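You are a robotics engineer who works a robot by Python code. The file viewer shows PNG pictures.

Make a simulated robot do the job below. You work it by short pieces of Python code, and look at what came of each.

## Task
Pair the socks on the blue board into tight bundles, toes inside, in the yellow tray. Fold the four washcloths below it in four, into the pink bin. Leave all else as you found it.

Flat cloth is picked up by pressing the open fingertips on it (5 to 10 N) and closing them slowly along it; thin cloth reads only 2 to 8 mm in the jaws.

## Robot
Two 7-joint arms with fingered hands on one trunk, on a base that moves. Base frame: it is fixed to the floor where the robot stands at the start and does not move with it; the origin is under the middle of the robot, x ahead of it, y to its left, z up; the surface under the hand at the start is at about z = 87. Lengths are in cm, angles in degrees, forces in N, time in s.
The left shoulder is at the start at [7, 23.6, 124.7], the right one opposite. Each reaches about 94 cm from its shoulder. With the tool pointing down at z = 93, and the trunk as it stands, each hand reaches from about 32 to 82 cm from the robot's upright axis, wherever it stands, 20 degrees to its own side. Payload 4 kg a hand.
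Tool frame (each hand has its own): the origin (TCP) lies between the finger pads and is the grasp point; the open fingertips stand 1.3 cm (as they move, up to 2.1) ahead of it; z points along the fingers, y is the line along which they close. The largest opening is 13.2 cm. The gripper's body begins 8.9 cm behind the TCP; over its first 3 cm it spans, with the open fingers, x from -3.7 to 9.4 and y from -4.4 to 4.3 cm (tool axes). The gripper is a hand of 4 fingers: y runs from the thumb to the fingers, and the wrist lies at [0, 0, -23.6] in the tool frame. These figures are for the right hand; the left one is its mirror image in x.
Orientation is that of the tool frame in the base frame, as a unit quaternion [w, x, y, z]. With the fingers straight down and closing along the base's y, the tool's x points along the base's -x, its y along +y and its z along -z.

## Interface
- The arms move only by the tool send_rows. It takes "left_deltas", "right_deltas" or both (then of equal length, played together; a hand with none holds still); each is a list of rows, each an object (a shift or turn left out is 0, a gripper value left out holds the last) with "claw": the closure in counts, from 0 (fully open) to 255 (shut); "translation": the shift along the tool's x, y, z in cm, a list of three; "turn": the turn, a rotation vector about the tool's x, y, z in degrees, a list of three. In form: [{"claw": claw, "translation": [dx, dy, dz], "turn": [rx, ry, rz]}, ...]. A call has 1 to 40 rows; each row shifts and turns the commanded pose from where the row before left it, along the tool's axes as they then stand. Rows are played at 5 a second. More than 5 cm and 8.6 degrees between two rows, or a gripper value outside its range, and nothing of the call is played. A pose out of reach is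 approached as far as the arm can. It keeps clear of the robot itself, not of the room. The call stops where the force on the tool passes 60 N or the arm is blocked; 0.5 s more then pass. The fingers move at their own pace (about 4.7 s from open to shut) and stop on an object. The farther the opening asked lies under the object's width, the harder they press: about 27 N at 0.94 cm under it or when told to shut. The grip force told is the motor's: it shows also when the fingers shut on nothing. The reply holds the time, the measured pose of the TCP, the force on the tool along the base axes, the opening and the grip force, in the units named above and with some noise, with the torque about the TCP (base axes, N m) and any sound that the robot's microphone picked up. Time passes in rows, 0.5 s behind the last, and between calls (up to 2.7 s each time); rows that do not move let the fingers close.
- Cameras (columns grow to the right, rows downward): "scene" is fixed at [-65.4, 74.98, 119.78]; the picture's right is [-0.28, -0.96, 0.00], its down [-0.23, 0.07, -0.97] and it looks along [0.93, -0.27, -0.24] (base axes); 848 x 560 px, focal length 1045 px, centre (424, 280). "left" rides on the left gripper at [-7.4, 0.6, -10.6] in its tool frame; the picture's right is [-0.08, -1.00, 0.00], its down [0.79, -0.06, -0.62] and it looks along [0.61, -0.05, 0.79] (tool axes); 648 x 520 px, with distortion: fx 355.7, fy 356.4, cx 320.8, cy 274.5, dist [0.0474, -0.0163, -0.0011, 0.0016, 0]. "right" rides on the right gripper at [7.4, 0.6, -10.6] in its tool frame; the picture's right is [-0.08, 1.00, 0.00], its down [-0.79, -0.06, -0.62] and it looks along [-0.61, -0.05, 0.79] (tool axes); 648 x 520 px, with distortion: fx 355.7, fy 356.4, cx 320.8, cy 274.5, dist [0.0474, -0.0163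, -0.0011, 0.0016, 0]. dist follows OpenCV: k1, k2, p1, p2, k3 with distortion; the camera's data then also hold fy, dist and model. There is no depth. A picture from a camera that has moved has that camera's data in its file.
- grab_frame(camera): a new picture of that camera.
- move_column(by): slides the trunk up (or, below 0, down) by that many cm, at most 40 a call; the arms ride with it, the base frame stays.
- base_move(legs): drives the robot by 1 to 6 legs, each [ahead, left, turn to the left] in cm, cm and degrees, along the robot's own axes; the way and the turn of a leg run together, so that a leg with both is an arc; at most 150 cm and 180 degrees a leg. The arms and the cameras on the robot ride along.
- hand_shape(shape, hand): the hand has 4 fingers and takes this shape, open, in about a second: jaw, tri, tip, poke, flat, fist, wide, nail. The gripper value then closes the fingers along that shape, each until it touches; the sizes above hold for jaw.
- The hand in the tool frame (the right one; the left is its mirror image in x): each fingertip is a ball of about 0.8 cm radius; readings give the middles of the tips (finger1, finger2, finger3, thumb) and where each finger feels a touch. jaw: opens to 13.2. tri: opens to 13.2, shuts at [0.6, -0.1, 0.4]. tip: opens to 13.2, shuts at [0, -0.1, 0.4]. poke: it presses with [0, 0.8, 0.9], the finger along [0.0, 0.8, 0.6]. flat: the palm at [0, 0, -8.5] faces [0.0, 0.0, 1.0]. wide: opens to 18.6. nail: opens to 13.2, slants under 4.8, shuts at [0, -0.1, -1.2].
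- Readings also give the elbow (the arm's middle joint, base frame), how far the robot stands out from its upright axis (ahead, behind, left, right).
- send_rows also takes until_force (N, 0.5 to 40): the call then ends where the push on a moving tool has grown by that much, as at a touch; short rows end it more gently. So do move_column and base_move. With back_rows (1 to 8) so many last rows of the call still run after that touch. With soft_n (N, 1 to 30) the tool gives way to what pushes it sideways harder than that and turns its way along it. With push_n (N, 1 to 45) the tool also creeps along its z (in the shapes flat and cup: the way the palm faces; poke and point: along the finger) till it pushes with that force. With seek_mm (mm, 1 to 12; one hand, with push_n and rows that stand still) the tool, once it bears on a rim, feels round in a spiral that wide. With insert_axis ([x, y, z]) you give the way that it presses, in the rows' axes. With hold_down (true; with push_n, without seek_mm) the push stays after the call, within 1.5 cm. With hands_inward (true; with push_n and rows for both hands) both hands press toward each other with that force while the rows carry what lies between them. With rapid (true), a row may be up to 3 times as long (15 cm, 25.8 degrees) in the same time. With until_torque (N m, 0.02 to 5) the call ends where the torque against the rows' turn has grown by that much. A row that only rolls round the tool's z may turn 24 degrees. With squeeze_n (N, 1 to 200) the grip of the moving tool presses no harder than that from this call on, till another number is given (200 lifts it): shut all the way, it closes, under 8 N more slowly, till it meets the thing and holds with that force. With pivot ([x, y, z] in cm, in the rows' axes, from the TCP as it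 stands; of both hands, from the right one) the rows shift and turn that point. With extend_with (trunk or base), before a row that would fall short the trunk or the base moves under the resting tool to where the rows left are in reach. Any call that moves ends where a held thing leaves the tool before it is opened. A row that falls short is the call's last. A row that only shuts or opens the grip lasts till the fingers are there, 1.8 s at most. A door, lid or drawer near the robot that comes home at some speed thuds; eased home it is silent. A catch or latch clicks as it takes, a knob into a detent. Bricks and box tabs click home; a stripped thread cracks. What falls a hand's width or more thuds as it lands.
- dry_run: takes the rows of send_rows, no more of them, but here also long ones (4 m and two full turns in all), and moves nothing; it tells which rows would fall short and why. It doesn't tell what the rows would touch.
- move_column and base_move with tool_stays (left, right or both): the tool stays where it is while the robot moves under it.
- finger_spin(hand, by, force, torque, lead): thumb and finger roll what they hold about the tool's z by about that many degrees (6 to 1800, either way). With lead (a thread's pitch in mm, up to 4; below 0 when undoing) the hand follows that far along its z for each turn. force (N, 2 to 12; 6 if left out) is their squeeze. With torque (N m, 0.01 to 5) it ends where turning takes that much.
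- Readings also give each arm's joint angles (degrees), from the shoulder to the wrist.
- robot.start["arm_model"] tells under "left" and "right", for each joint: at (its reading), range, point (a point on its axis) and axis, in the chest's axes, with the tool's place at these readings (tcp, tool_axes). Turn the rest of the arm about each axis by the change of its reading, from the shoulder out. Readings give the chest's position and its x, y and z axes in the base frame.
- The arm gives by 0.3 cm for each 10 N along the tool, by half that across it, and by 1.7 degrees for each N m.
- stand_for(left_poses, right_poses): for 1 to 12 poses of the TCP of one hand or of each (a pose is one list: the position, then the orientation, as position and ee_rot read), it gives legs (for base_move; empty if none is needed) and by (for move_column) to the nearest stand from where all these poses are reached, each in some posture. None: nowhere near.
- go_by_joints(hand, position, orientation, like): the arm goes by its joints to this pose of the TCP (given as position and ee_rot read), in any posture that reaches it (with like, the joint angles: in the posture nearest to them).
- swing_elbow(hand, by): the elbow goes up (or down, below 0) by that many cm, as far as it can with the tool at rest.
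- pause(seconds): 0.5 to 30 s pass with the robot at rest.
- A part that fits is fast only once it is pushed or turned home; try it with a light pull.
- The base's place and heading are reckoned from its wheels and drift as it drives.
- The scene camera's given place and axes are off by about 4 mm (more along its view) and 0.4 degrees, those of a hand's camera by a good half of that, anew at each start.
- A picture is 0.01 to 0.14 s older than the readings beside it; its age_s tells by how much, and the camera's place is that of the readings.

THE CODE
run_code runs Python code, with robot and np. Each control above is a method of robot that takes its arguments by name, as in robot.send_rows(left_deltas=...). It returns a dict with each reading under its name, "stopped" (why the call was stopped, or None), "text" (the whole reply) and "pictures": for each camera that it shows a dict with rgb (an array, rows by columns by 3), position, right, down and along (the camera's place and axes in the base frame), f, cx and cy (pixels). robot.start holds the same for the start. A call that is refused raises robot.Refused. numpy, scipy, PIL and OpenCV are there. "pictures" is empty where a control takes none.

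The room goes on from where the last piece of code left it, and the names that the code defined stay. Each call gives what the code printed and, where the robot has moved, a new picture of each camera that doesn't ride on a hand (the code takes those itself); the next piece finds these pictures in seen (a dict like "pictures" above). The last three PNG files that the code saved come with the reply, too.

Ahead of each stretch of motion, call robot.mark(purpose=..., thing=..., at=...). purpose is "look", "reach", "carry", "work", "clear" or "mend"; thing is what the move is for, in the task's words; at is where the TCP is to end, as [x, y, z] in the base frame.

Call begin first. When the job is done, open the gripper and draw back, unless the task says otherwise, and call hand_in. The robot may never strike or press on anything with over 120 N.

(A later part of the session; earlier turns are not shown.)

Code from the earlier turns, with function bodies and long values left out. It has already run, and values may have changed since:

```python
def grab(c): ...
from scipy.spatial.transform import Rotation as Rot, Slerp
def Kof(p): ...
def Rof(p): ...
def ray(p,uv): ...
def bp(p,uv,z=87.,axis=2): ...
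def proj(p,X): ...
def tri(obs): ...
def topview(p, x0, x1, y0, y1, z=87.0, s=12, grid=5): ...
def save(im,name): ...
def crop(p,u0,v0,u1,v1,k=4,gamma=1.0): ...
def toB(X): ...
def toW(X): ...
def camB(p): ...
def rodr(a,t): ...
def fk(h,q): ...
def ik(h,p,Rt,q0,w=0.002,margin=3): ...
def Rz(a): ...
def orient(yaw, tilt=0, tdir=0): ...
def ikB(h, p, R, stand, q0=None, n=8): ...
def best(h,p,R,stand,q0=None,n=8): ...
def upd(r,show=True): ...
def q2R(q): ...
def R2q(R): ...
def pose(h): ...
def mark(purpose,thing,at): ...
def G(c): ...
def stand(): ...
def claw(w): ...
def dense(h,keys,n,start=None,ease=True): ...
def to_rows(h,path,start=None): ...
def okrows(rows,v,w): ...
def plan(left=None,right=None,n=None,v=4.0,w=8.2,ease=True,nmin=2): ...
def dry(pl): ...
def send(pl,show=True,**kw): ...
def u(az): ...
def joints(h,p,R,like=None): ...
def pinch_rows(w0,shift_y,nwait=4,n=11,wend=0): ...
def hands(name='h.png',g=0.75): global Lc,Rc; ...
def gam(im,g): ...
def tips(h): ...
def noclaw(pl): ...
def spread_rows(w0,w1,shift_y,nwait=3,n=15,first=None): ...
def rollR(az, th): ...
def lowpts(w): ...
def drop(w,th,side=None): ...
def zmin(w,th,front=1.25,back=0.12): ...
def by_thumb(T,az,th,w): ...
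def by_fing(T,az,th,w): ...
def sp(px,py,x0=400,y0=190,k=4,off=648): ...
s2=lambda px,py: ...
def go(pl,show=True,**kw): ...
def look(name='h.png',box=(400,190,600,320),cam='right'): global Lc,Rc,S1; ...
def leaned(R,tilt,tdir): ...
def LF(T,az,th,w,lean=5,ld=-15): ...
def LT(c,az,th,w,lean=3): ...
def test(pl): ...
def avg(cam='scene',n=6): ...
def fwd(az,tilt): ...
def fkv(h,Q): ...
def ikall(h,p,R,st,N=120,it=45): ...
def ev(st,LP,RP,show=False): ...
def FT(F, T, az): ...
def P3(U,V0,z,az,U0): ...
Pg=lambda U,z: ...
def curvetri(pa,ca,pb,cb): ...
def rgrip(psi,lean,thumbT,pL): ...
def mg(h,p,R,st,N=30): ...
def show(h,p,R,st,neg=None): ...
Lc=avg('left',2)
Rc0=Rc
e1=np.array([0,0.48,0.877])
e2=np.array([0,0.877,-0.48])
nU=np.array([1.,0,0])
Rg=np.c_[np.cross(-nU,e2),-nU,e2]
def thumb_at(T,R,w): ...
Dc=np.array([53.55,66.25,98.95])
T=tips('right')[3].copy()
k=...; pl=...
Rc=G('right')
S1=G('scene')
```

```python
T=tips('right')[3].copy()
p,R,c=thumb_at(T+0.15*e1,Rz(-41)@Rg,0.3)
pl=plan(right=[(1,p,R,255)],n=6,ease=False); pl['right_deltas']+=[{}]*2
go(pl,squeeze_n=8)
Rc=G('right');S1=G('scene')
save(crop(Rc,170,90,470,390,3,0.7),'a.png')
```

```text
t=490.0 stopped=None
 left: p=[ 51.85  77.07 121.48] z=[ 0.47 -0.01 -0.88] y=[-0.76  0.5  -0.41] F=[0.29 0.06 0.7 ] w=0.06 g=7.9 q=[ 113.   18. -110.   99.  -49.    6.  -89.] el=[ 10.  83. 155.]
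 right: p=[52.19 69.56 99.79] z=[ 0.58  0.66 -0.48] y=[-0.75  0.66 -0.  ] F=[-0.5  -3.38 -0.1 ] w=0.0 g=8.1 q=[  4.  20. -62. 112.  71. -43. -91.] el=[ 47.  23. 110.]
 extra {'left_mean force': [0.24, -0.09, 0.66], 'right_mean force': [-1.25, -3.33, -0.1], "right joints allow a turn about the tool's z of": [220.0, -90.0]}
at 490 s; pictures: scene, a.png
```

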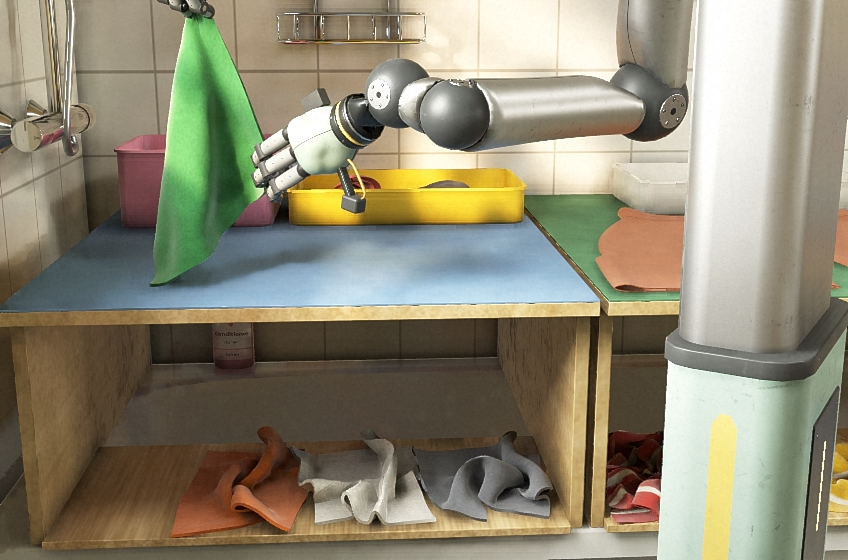

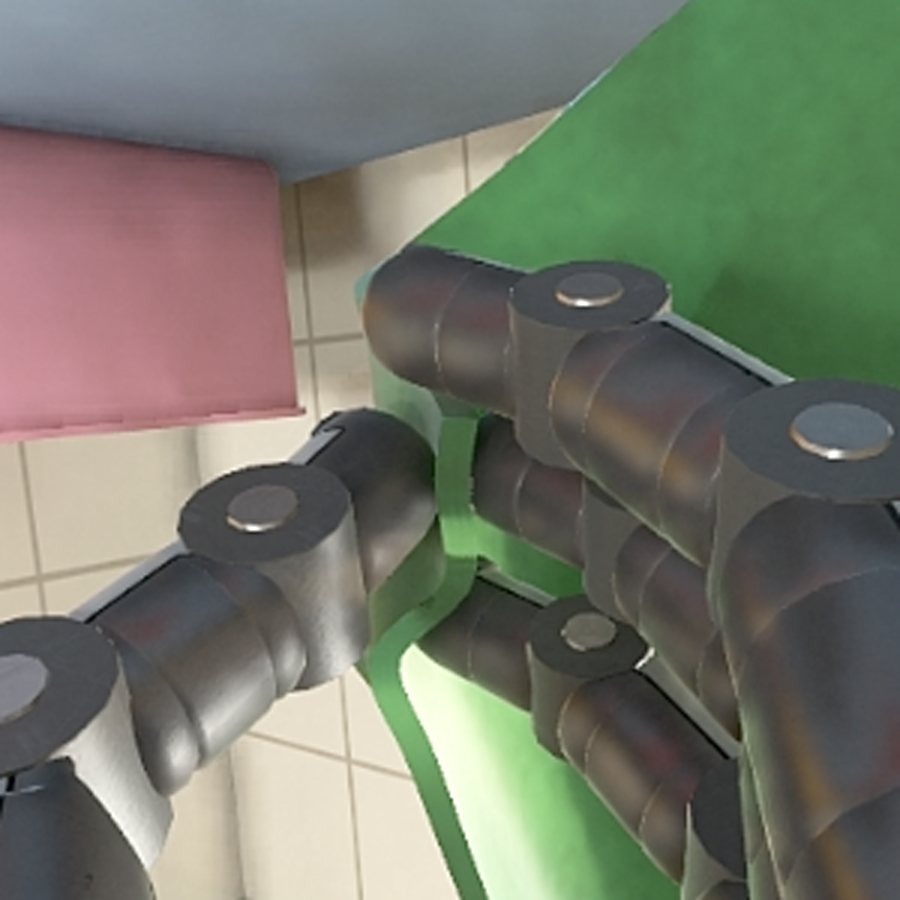

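```python
pL,RL=pose('left');pR,RR_=pose('right')
def pair(mid,d,L): d=np.array(d,float);d/=np.linalg.norm(d);return np.array(mid)-d*L/2,np.array(mid)+d*L/2
RLs=leaned(orient(270,5,90),28,0);RRs=leaned(orient(270,22,90),0,0)
def sl(R0,R1,t): return Slerp([0,1],Rot.from_matrix([R0,R1]))(t).as_matrix()
a1,b1=pair([51.5,69,113],[0.42,-0.45,-0.78],22.3);a2,b2=pair([50,65.5,114.5],[0.85,-0.33,-0.4],22.2);a3,b3=pair([48.75,62,114],[1,0,0],22.4)
print(a1,b1,a2,b2,a3,b3)
pl=plan(left=[(.33,a1,sl(RL,RLs,.33),None),(.66,a2,sl(RL,RLs,.66),None),(1,a3,RLs,None)],right=[(.33,b1,sl(RR_,RRs,.33),None),(.66,b2,sl(RR_,RRs,.66),None),(1,b3,RRs,None)],v=2,w=7)
print(len(pl['left_deltas']),robot.dry_run(**pl)['text'])
```

```text
[ 46.79  74.05 121.75] [ 56.21  63.95 104.25] [ 40.52  69.18 118.96] [ 59.48  61.82 110.04] [ 37.55  62.   114.  ] [ 59.95  62.   114.  ]
24 every row is in reach
left fingertips at the last pose, as now bent (base frame): [[48.0, 52.5, 112.5], [49.9, 51.4, 113.3], [52.0, 51.8, 114.6], [50.1, 53.3, 113.8]]
right fingertips at the last pose, as now bent (base frame): [[74.0, 48.0, 113.9], [71.6, 47.4, 113.0], [69.5, 48.9, 113.7], [71.9, 49.1, 113.9]]
at 491 s; pictures: scene
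```

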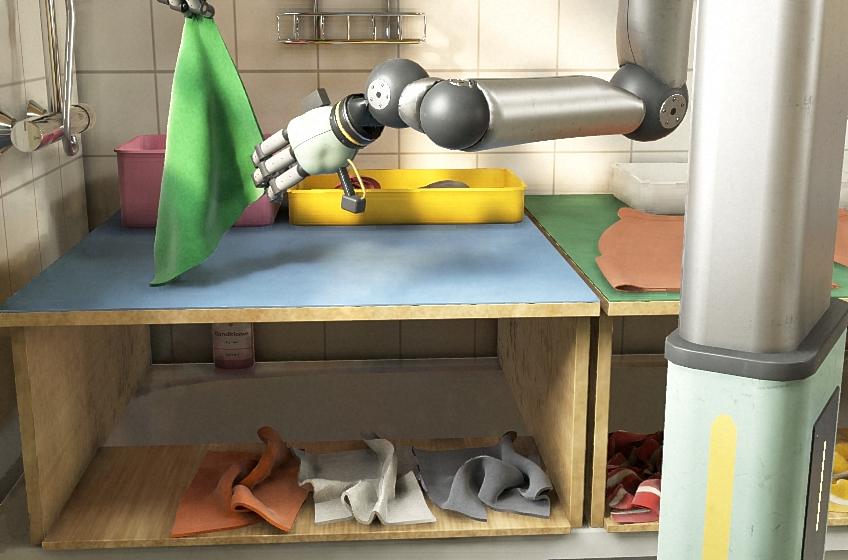

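```python
mark('work','green washcloth',a3)
go(pl)
upd(robot.pause(seconds=0.5),False)
S1=G('scene'); hands('h.png')
```

```text
t=496.6 stopped=None
 left: p=[ 37.71  61.94 113.92] z=[ 0.47  0.09 -0.88] y=[ 0.04 -1.   -0.08] F=[0.27 0.16 1.1 ] w=0.0 g=7.9 q=[ 103.   16. -103.  138.  -68.  -26.   66.] el=[ 12.  84. 150.]
 right: p=[ 60.1   61.84 113.92] z=[-0.    0.38 -0.92] y=[-0.   -0.92 -0.38] F=[-0.4  -1.93 -0.8 ] w=0.0 g=8.2 q=[ 70.  60. -65. 124. -82. -13. -66.] el=[ 71.  24. 138.]
 extra {"left joints allow a turn about the tool's z of": [240.0, -100.0], "right joints allow a turn about the tool's z of": [230.0, -100.0]}
at 498 s; pictures: scene, h.png
```

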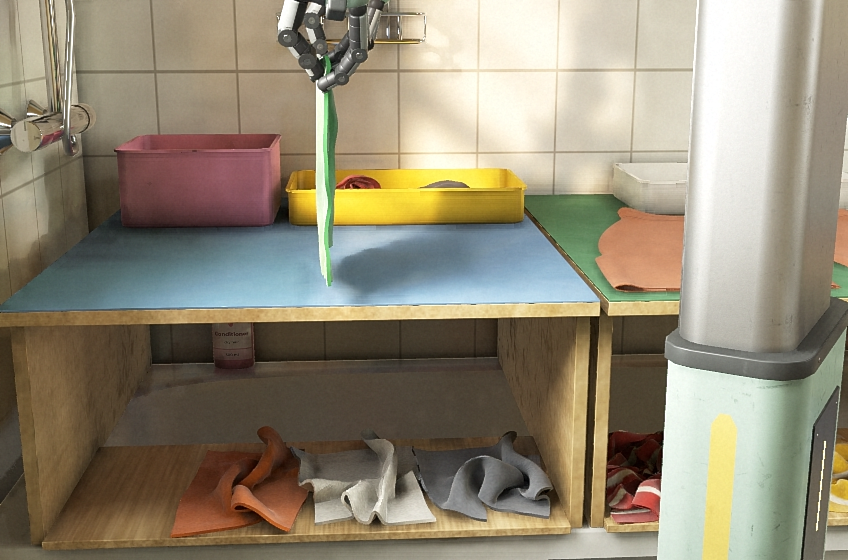

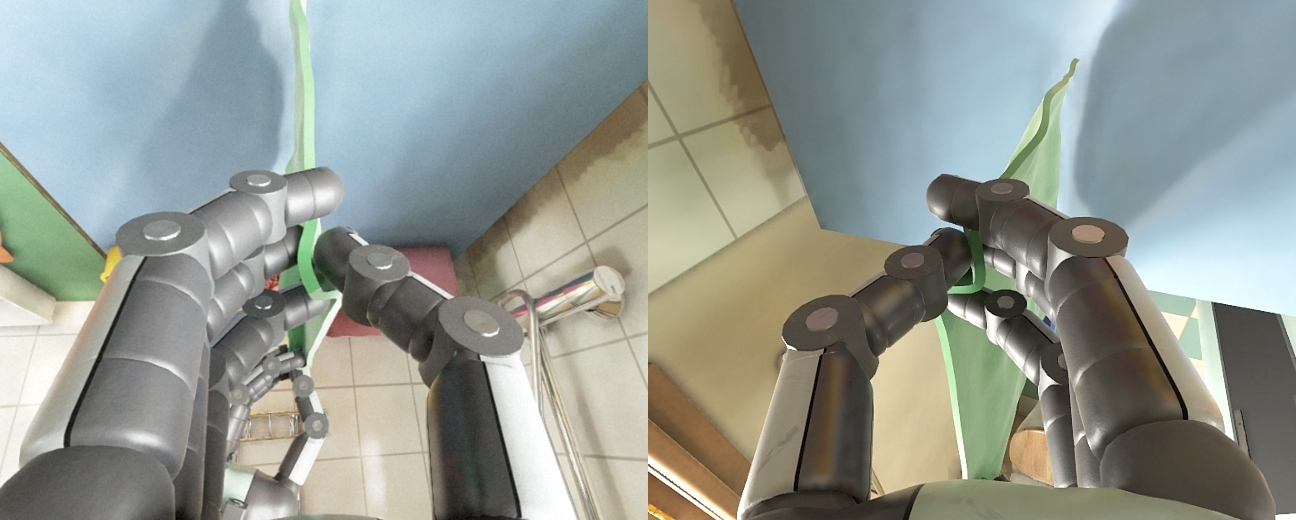

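```python
print('near',bp(S1,(329,286),36.5,0),'far',tri([(Rc,(427,60)),(S1,(322,268))]),bp(Rc,(427,60),89.7))
def twoh(keys,UL,UR,**kw):
    L=[(s,[UL,V,z],leaned(orient(270,tl,90),ln,0),None) for s,V,z,tl,tr,ln in keys]
    Rr_=[(s,[UR,V,z],orient(270,tr,90),None) for s,V,z,tl,tr,ln in keys]
    return plan(left=L,right=Rr_,**kw)
pl=twoh([(0.18,64.5,110.5,5,20,26),(0.55,73,103,0,18,22),(1,81.5,97,-5,15,18)],37.6,60.1,v=2.0,w=5)
print(len(pl['left_deltas']),test(pl))
```

```text
near [36.5  62.3  90.39] far (array([61.86, 63.43, 86.5 ]), [0.3778167584916227, 0.37781675849165786]) [62.35 62.55 89.7 ]
21 (True, 'every row is in reach')
at 498 s; pictures: scene
```

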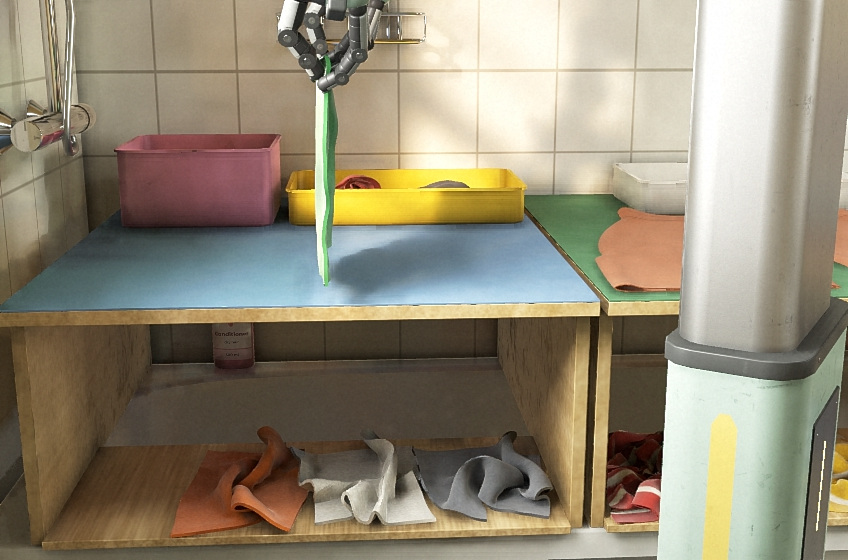

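```python
mark('work','green washcloth',[37.6,81.5,97])
go(pl)
S1=G('scene'); hands('h.png')
save(np.hstack([topview(Lc,30,70,52,92,87.8,16),topview(Rc,30,70,52,92,87.8,16)]),'t.png')
```

```text
t=503.3 stopped=None
 left: p=[37.62 81.38 97.  ] z=[ 0.31 -0.09 -0.94] y=[-0.02 -1.    0.09] F=[0.2  0.04 1.  ] w=0.0 g=7.7 q=[  86.   32. -114.   98.  -46.   -5.    7.] el=[  2.  87. 139.]
 right: p=[60.06 81.48 96.85] z=[-0.    0.25 -0.97] y=[ 0.01 -0.97 -0.25] F=[-0.37 -1.61 -0.2 ] w=0.0 g=8.3 q=[ 75.  22. -92.  66. -62. -12. -85.] el=[ 63.  46. 134.]
 extra {"left joints allow a turn about the tool's z of": [190.0, -180.0], "right joints allow a turn about the tool's z of": [360.0, -120.0]}
at 503 s; pictures: scene, h.png, t.png
```

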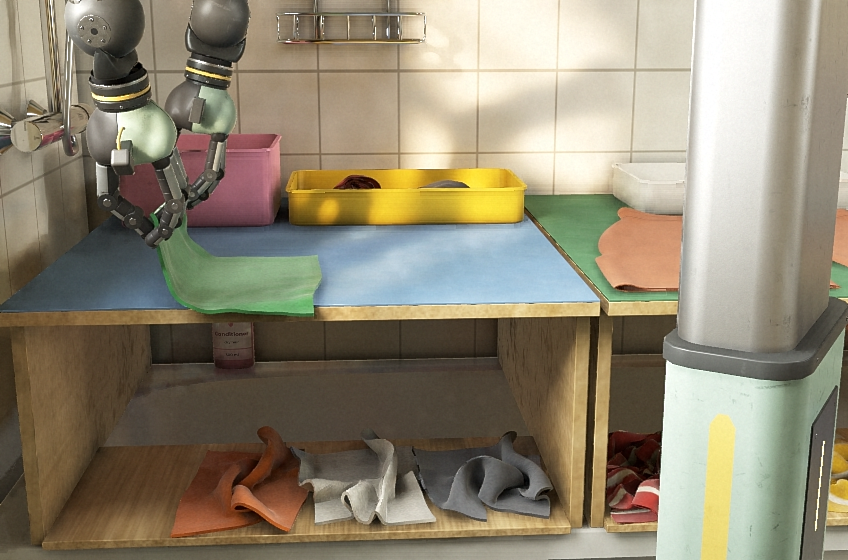

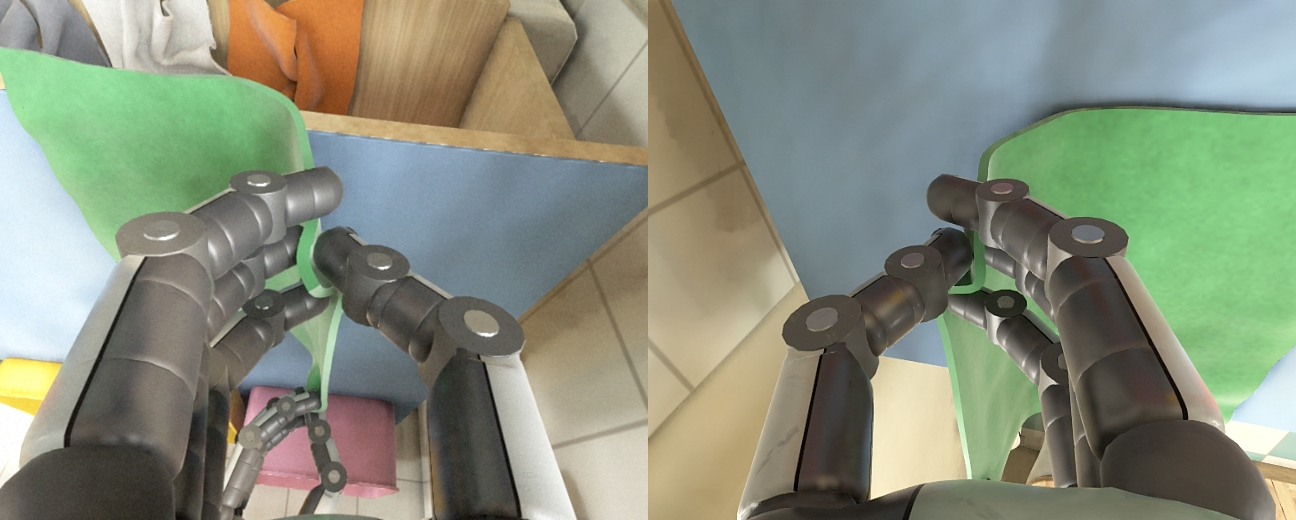

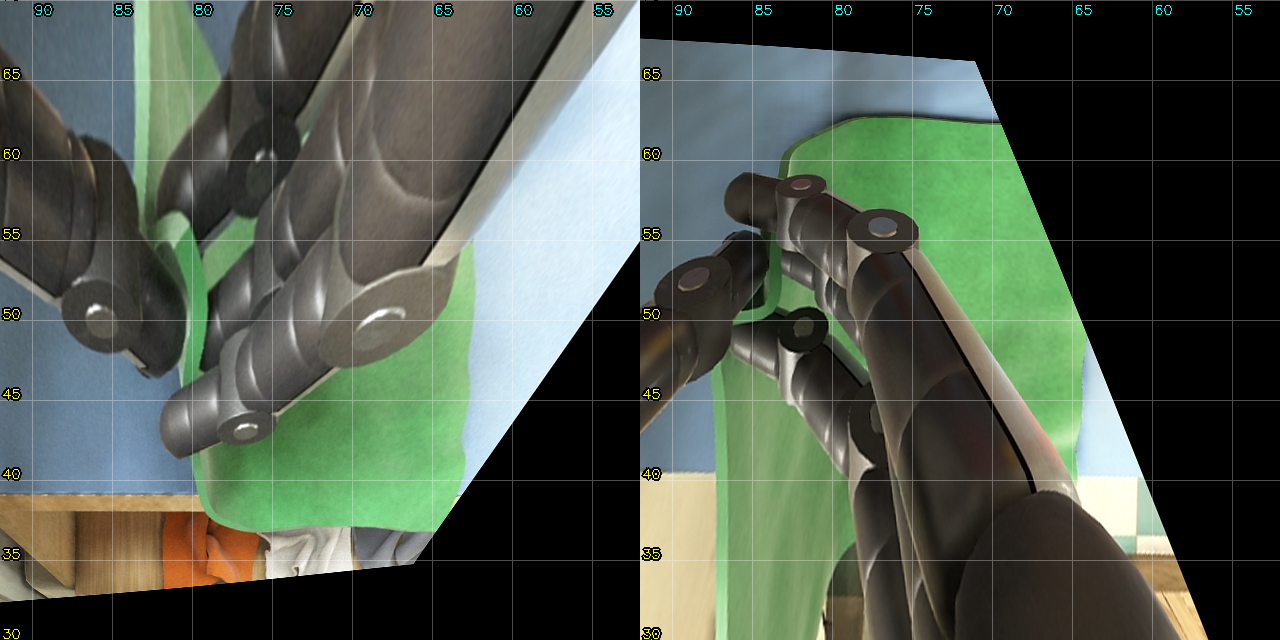

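```python
print(zmin(0,-20),zmin(0,-25),zmin(3.5,-5))
def twoh2(keys,**kw):
    L=[(s,[UL,VL,z],leaned(orient(270,tl,90),ln,0),c) for s,UL,UR,VL,VR,z,tl,tr,ln,c in keys]
    Rr_=[(s,[UR,VR,z],orient(270,tr,90),c) for s,UL,UR,VL,VR,z,tl,tr,ln,c in keys]
    return plan(left=L,right=Rr_,**kw)
pl=twoh2([(0.35,37.6,60.1,75.5,75.9,99,3,20,18,None),(0.7,37.6,60.1,68.8,69.4,95.8,12,24,16,None),(1,37.6,60.2,65.4,66.1,91.0,20,25,12,None)],v=1.8,w=5)
print(len(pl['left_deltas']))
mark('work','green washcloth',[37.6,65.4,91])
go(pl)
S1=G('scene'); hands('h.png')
save(np.hstack([topview(Lc,32,50,56,82,87.8,25,2),topview(Rc,50,68,56,82,87.8,25,2)]),'t.png')
```

```text
89.37408965724266 89.29153590054436 89.46789569114623
17
t=507.9 stopped=None
 left: p=[37.48 65.44 90.92] z=[ 0.19  0.35 -0.92] y=[ 0.07 -0.94 -0.34] F=[0.98 0.21 0.8 ] w=0.0 g=8.0 q=[  76.   -2. -121.  103.  -73.  -42.   56.] el=[ 20.  77. 133.]
 right: p=[60.18 66.14 90.98] z=[ 0.    0.42 -0.91] y=[-0.   -0.91 -0.42] F=[-0.54 -0.83 -0.4 ] w=0.0 g=7.8 q=[ 59.  52. -92. 101. -39. -25. -91.] el=[ 69.  28. 130.]
 extra {"left joints allow a turn about the tool's z of": [240.0, -120.0], "right joints allow a turn about the tool's z of": [340.0, -90.0]}
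at 508 s; pictures: scene, h.png, t.png
```

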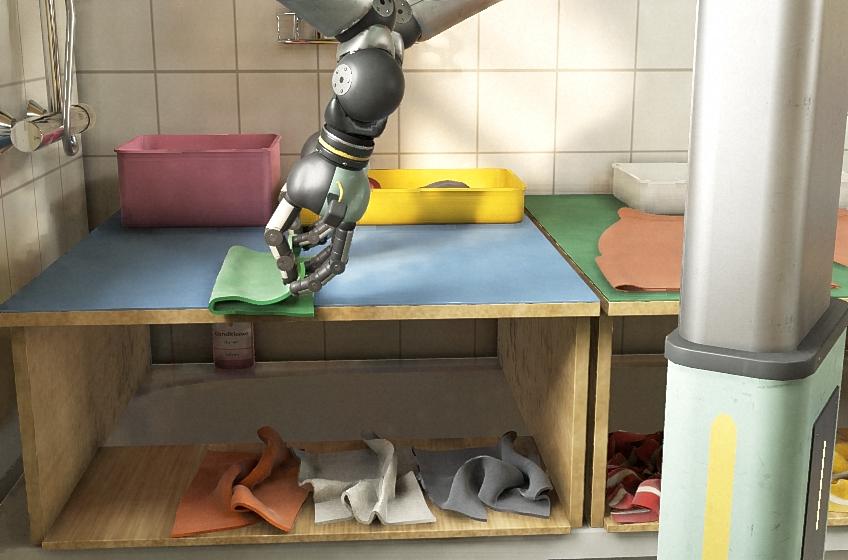

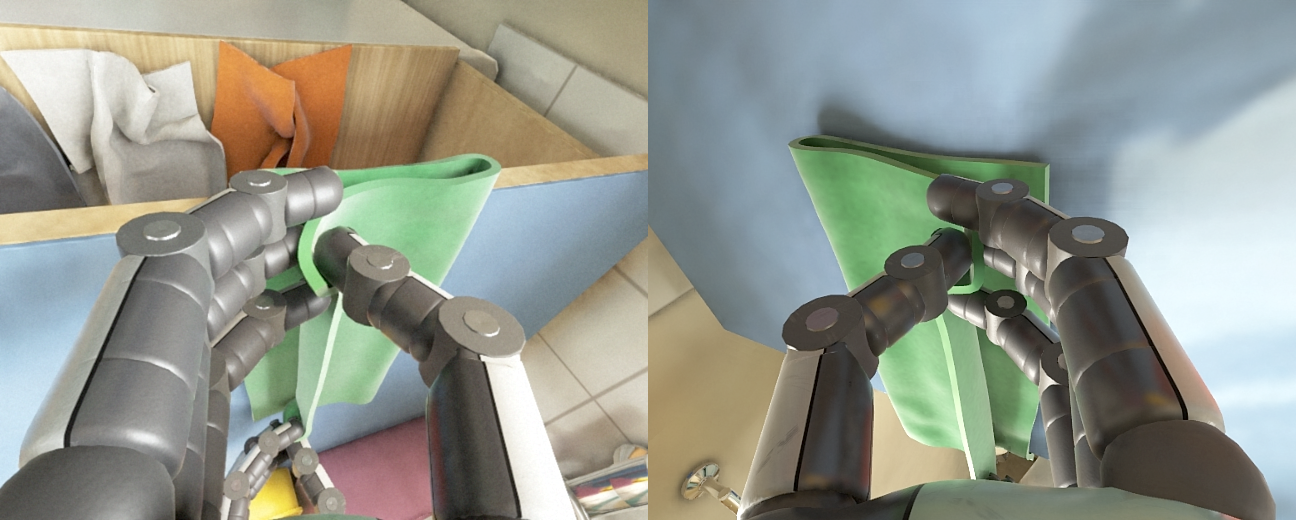

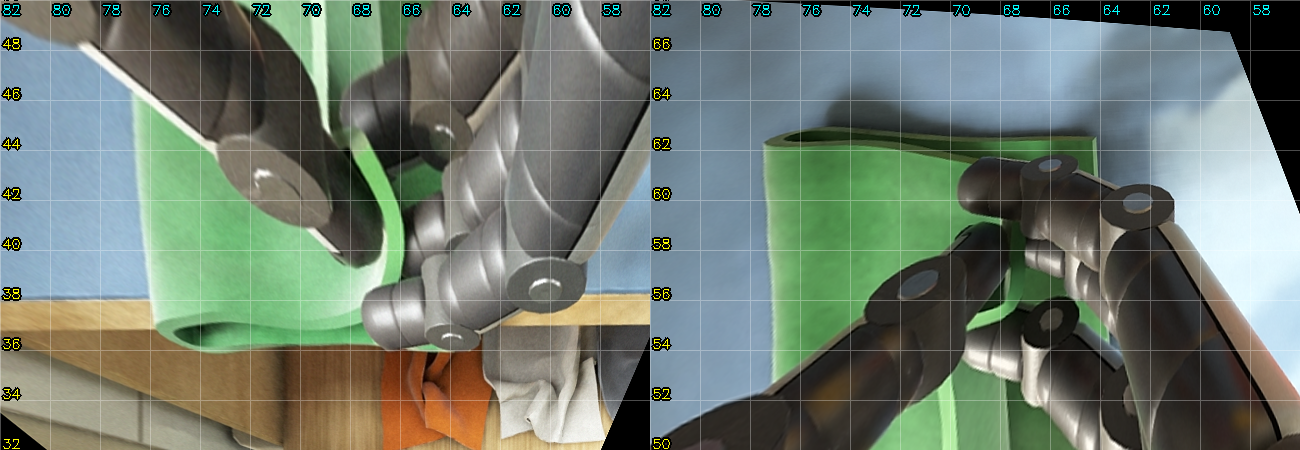

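```python
mark('clear','green washcloth',[33,66,99])
pl=twoh2([(0.2,37.6,60.2,64.9,65.6,89.9,18,22,10,255),(0.55,37.5,60.2,63.6,64.3,90.2,8,10,10,claw(2.8)),(0.72,37.2,60.3,63.2,63.8,92,5,8,12,claw(3.8)),(1,34.5,62,63.2,62.5,99,5,12,22,claw(5))],v=2.4,w=5,nmin=15,ease=False)
print(len(pl['left_deltas']))
go(pl,squeeze_n=12)
S1=G('scene'); hands('h.png')
save(np.hstack([topview(Lc,32,68,56,82,88.3,20,2),topview(Rc,32,68,56,82,88.3,20,2)]),'t.png')
```

```text
15
t=512.0 stopped=None
 left: p=[34.44 63.17 98.95] z=[ 0.37  0.08 -0.93] y=[ 0.03 -1.   -0.08] F=[ 0.12 -0.08  0.9 ] w=4.84 g=0.0 q=[  84.   19. -116.  127.  -57.  -41.   44.] el=[ 10.  85. 138.]
 right: p=[61.99 62.32 99.05] z=[ 0.    0.21 -0.98] y=[-0.   -0.98 -0.21] F=[ 0.08 -1.31 -0.8 ] w=4.93 g=0.0 q=[ 71.  52. -88. 106. -68. -18. -76.] el=[ 70.  29. 135.]
 extra {"left joints allow a turn about the tool's z of": [230.0, -140.0], "right joints allow a turn about the tool's z of": [250.0, -100.0]}
at 512 s; pictures: scene, h.png, t.png
```

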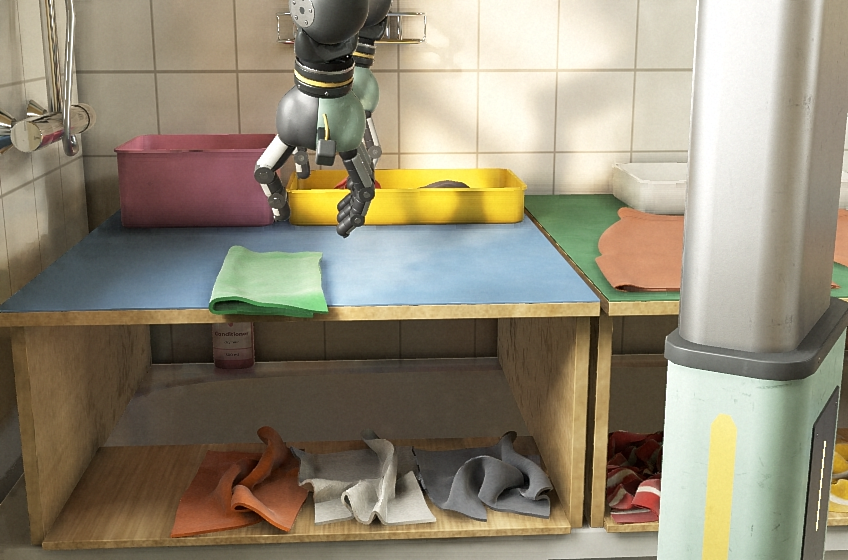

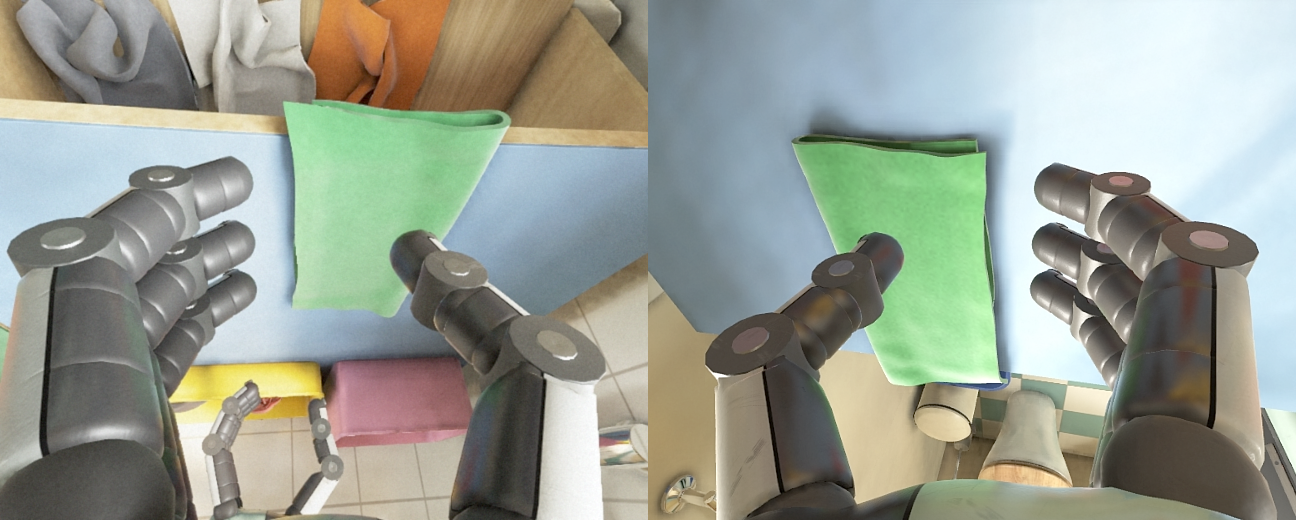

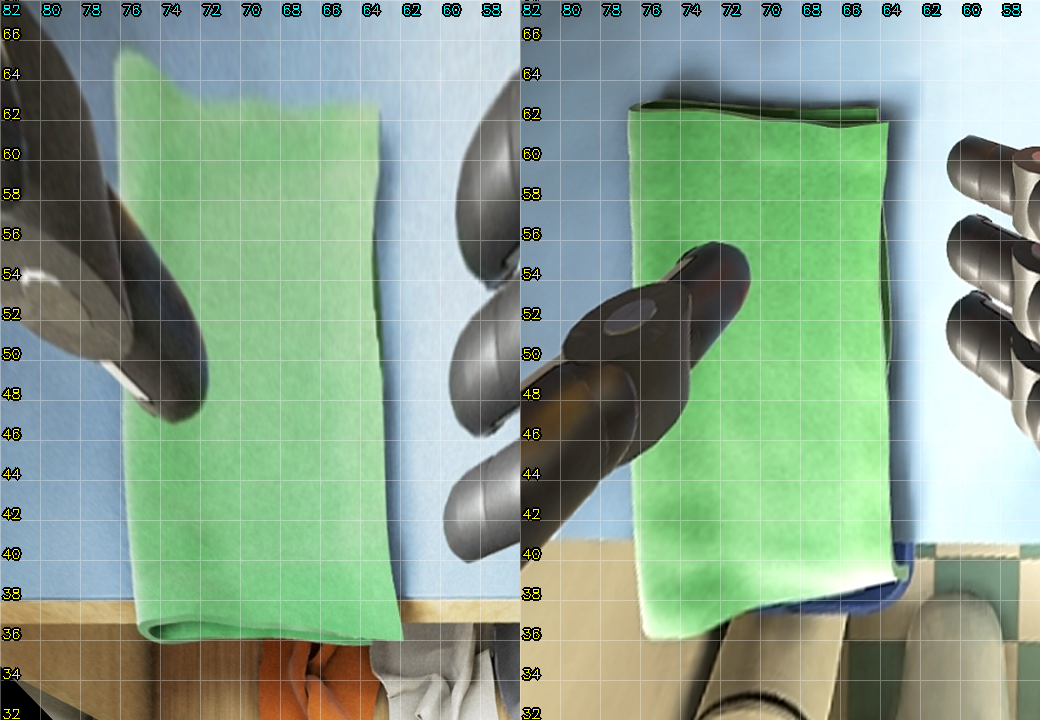

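```python
Vc=69.6
Pc=lambda U,z:np.array([U,Vc,z])
p1,R1,c1=FT(Pc(35.6,90.6),Pc(33.4,85.2),0)
mark('reach','green washcloth',[38,Vc,87.8])
RWait=leaned(orient(178),50,88)
pl=plan(left=[(0.55,[32.5,67.5,93.5],leaned(orient(325),45,0),None),(1,p1,R1,c1)],right=[(1,[62,58,119],leaned(orient(200),35,85),claw(4))],v=2.6,w=8)
print(len(pl['left_deltas']),p1,R1[:,2])
go(pl)
S1=G('scene'); Lc=avg('left',2); look('h.png',(170,220,400,360),'left')
```

```text
19 [34.04 69.6  88.11] [ 0.94  0.   -0.35]
t=516.9 stopped=None
 left: p=[34.   69.74 88.15] z=[ 0.94  0.   -0.34] y=[ 0.34 -0.01  0.94] F=[ 0.14 -0.17  1.7 ] w=4.09 g=0.1 q=[  36.   45. -111.   95.   35.    3.   45.] el=[-12.  77. 121.]
 right: p=[ 61.93  58.04 118.87] z=[ 0.05  0.57 -0.82] y=[-0.93 -0.27 -0.25] F=[-0.38 -2.03  0.1 ] w=3.97 g=0.1 q=[ 75.  80. -69. 137. -64. -12.  -2.] el=[ 69.  13. 142.]
 extra {"left joints allow a turn about the tool's z of": [230.0, -140.0], "right joints allow a turn about the tool's z of": [170.0, -170.0]}
at 517 s; pictures: scene, h.png
```

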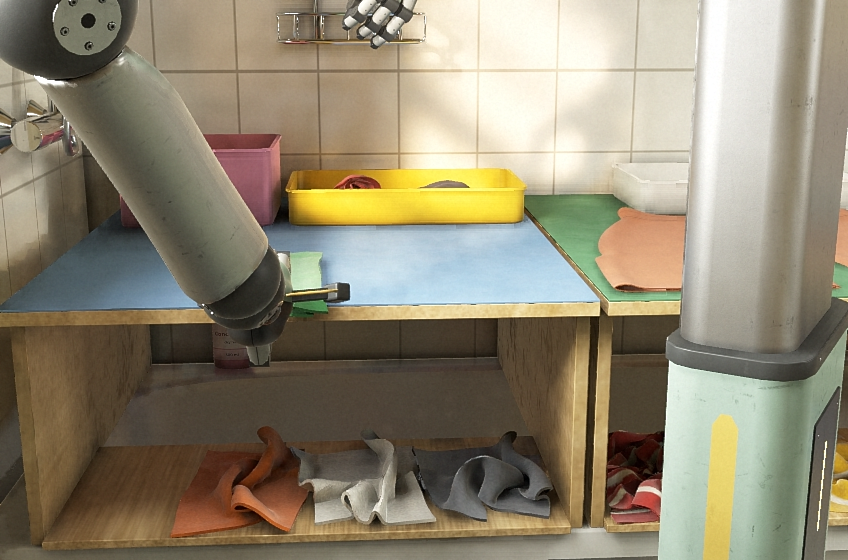

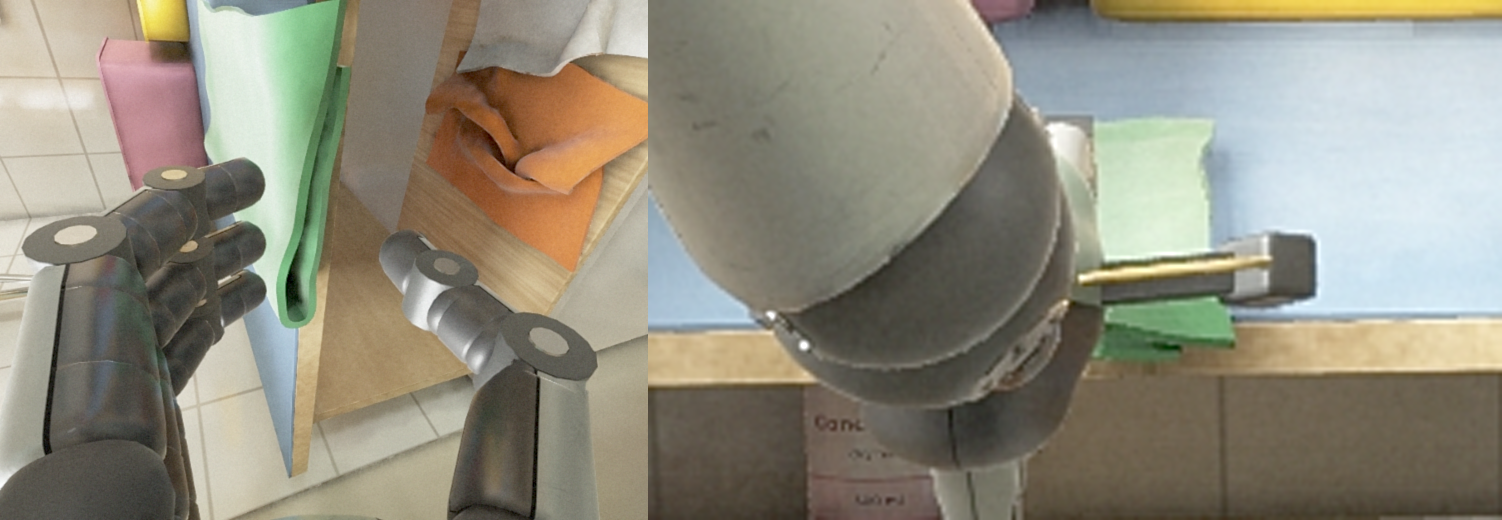

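```python
print(bp(Lc,(291,477),100.3,1),bp(Lc,(297,326),76.0,1),bp(Lc,(348,68),64.0,1))
k=[(0.45,*FT(Pc(39.2,89.9),Pc(37.7,85.6),0)),(0.85,*FT(Pc(38.9,88.9),Pc(38.0,86.4),0))]
k.append((1,k[-1][1],k[-1][2],255))
pl=plan(left=k,n=12,ease=False); pl['left_deltas']+=[{}]*2
go(pl,squeeze_n=8)
print(tips('left'))
look('h.png',(170,220,400,360),'left')
```

```text
[ 39.09 100.3   87.27] [36.55 76.   88.16] [34.71 64.   87.59]
t=520.2 stopped=None
 left: p=[38.02 69.58 87.87] z=[ 0.96 -0.   -0.26] y=[0.26 0.   0.96] F=[-0.8  -0.07  3.7 ] w=1.15 g=8.5 q=[  35.   38. -110.   87.   38.    6.   48.] el=[ -9.  76. 118.]
 right: p=[ 61.89  58.04 118.87] z=[ 0.05  0.57 -0.82] y=[-0.93 -0.27 -0.25] F=[-0.82 -1.91  0.  ] w=3.97 g=0.2 q=[ 75.  80. -69. 137. -64. -12.  -2.] el=[ 69.  13. 142.]
 extra {'left_mean force': [-0.82, 0.13, 2.94], 'left_touch': [None, None, None, [-0.35, -1.12, 1.21]], 'right_mean force': [-1.17, -1.7, -0.04], "left joints allow a turn about the tool's z of": [230.0, -190.0]}
[[38.63 67.25 88.79]
 [38.88 69.53 89.02]
 [38.68 71.85 88.84]
 [37.89 69.57 86.87]]
at 520 s; pictures: scene, h.png
```

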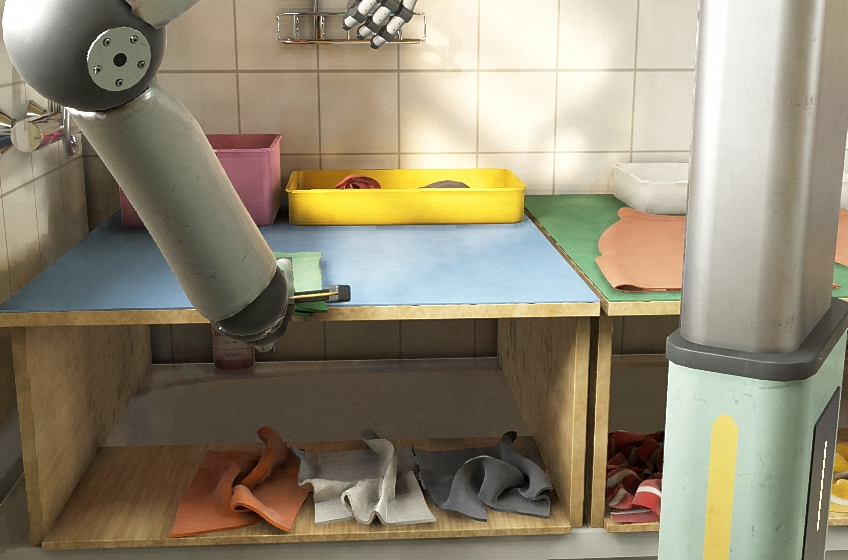

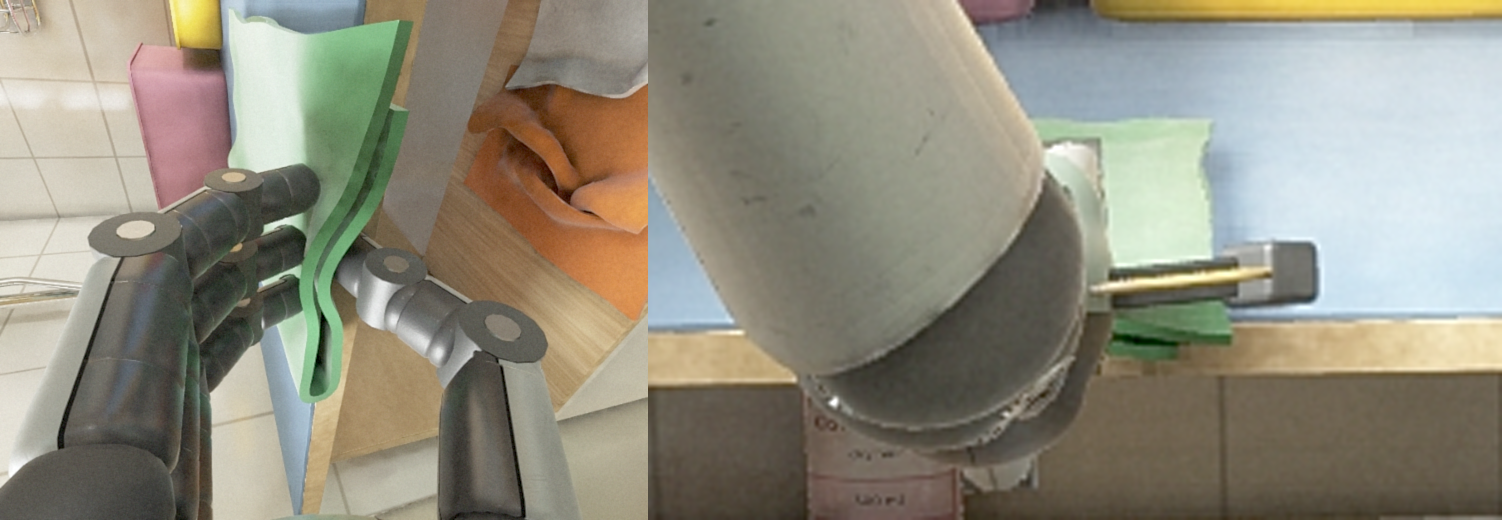

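```python
mark('work','green washcloth',[47,Vc,91.3])
pl=plan(left=[(0.3,Pc(35.5,90),fwd(0,66),None),(0.7,Pc(31.5,95),fwd(0,52),None),(1,Pc(31.5,99.2),fwd(0,40),None)],v=1.8,w=5)
go(pl)
look('h.png',(170,180,400,360),'left')
save(topview(Lc,32,68,56,82,88.3,20,2),'t.png')
```

```text
t=523.6 stopped=None
 left: p=[31.51 69.53 99.17] z=[ 0.64  0.   -0.77] y=[0.77 0.   0.64] F=[0.1  0.02 0.8 ] w=0.59 g=7.8 q=[  64.   55. -109.  130.  -16.  -36.   74.] el=[-13.  84. 132.]
 right: p=[ 61.87  58.04 118.88] z=[ 0.05  0.57 -0.82] y=[-0.93 -0.27 -0.25] F=[-0.6  -1.97  0.2 ] w=3.97 g=0.0 q=[ 75.  80. -69. 137. -64. -12.  -2.] el=[ 69.  13. 142.]
 extra {"left joints allow a turn about the tool's z of": [250.0, -100.0]}
at 524 s; pictures: scene, h.png, t.png
```

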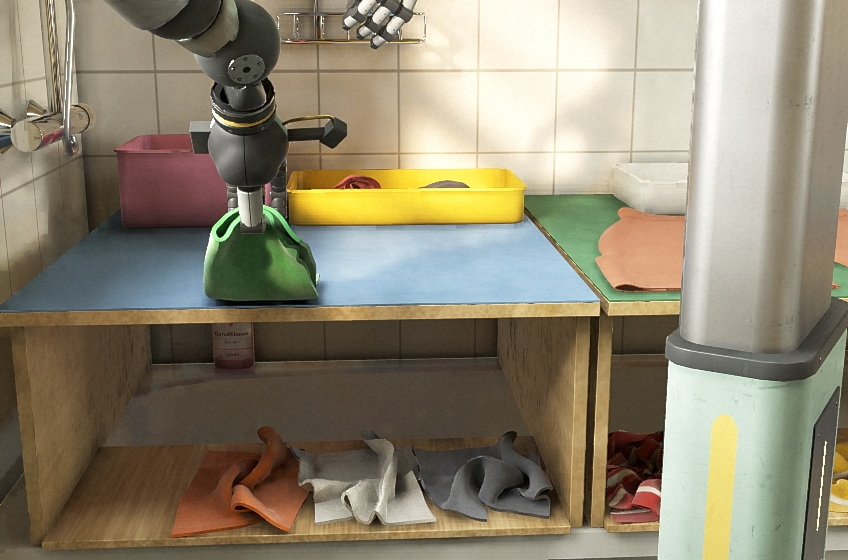

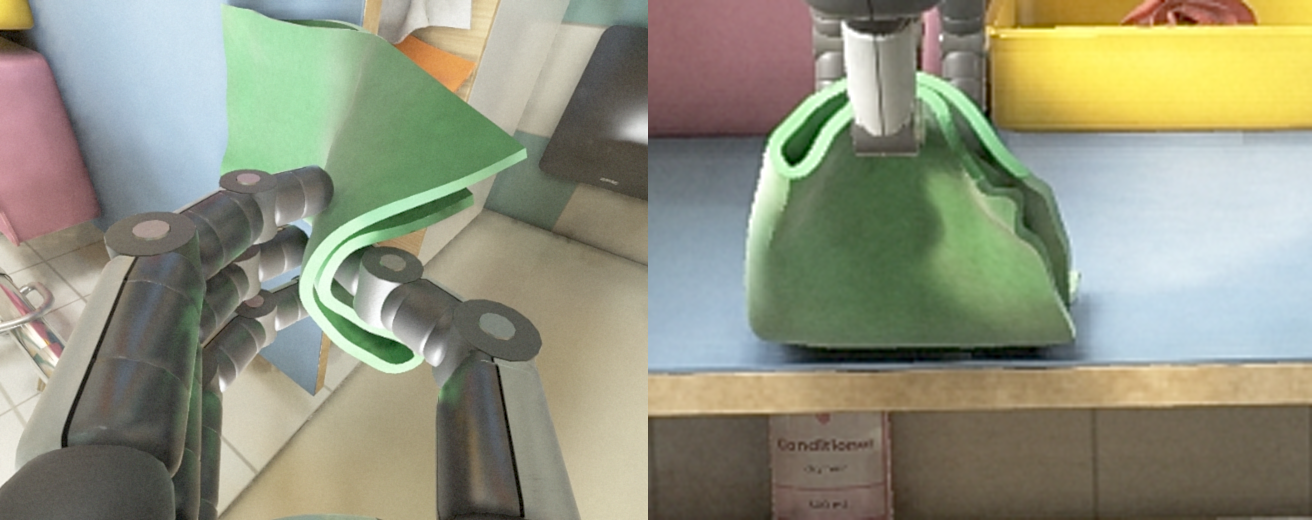

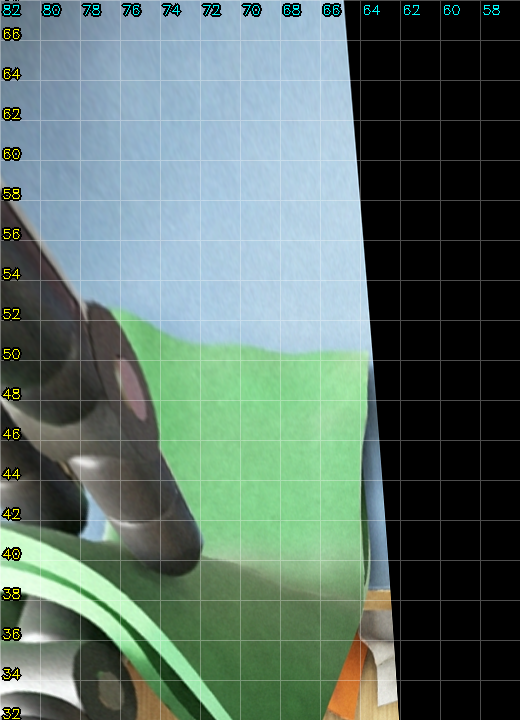

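```python
pl=plan(left=[(0.14,Pc(30.6,100.4),fwd(0,36),None),(0.42,Pc(36.7,101.8),fwd(0,20),None),(0.72,Pc(43.0,99.2),fwd(0,3),None),(1,Pc(46.3,93.6),fwd(0,-10),None)],v=1.8,w=5)
print(len(pl['left_deltas']))
go(pl)
look('h.png',(170,180,400,360),'left')
save(topview(Lc,32,58,56,82,88.3,25,2),'t.png')
```

```text
21
t=528.8 stopped=None
 left: p=[46.36 69.68 93.59] z=[-0.17  0.   -0.99] y=[ 0.99 -0.   -0.17] F=[0.13 0.34 0.6 ] w=0.59 g=8.1 q=[  82.  -14. -118.   58.  -72.   10.  109.] el=[ 26.  73. 137.]
 right: p=[ 61.94  58.01 118.85] z=[ 0.05  0.57 -0.82] y=[-0.93 -0.27 -0.24] F=[-0.76 -1.7   0.3 ] w=3.97 g=0.1 q=[ 75.  80. -69. 138. -65. -12.  -1.] el=[ 69.  13. 142.]
 extra {"left joints allow a turn about the tool's z of": [300.0, -70.0]}
at 529 s; pictures: scene, h.png, t.png
```

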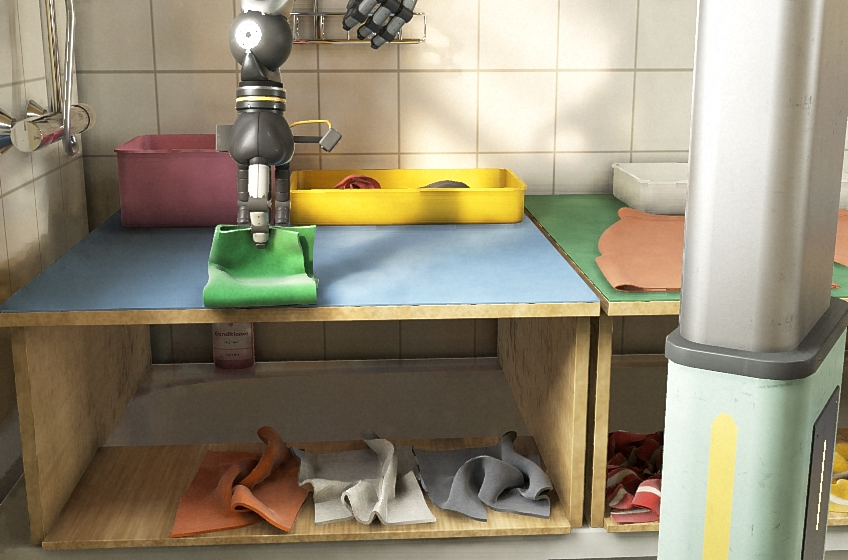

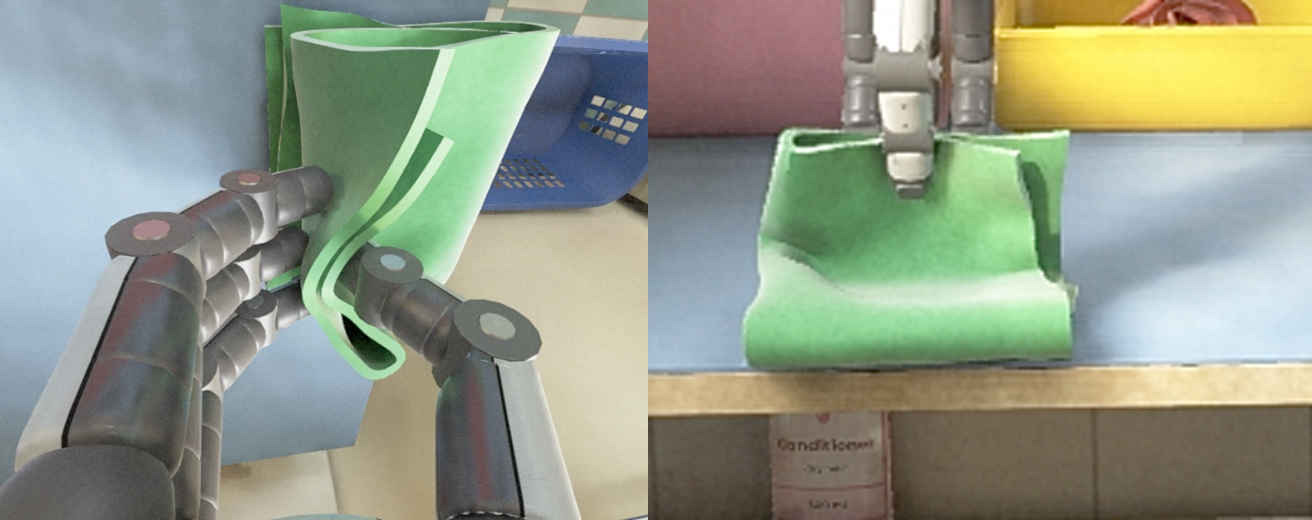

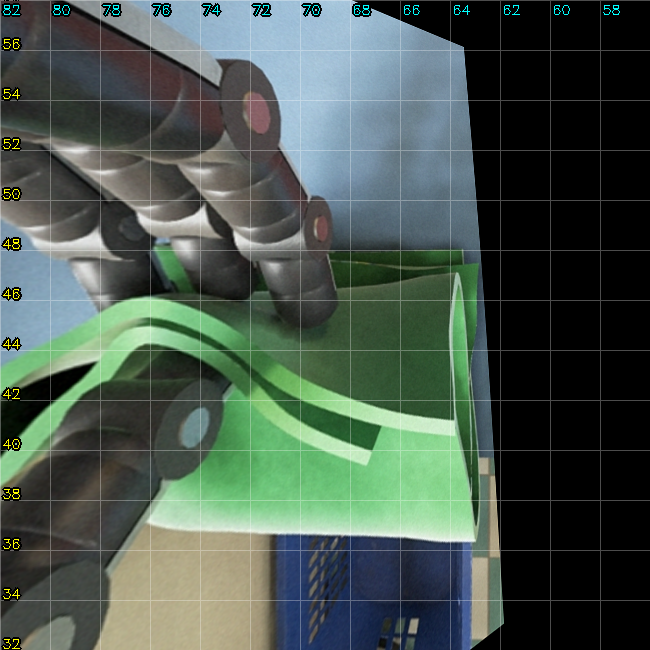

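```python
mark('mend','green washcloth',[45.3,Vc,91.5])
pl=plan(left=[(0.25,Pc(42,98.6),fwd(0,0),None),(0.45,Pc(37.4,99.6),fwd(0,8),None),(0.6,Pc(38.2,97.6),fwd(0,3),None),(0.8,Pc(41.3,95.0),fwd(0,-6),None),(1,Pc(44.4,92.4),fwd(0,-12),None)],v=1.8,w=5)
print(len(pl['left_deltas']))
go(pl)
look('h.png',(170,180,400,360),'left')
save(topview(Lc,32,58,56,82,88.3,25,2),'t.png');print(Lc['position'])
```

```text
22
t=533.8 stopped=None
 left: p=[44.47 69.58 92.39] z=[-0.21  0.   -0.98] y=[ 0.98  0.   -0.21] F=[-0.42  0.52  0.8 ] w=0.56 g=8.3 q=[  80.  -14. -118.   58.  -74.    9.  109.] el=[ 25.  73. 136.]
 right: p=[ 61.95  58.01 118.85] z=[ 0.05  0.57 -0.82] y=[-0.93 -0.27 -0.24] F=[-0.64 -1.77  0.1 ] w=3.97 g=0.0 q=[ 75.  80. -69. 138. -64. -13.  -1.] el=[ 69.  13. 142.]
 extra {"left joints allow a turn about the tool's z of": [300.0, -70.0]}
[ 47.29  62.24 102.66]
at 534 s; pictures: scene, h.png, t.png
```

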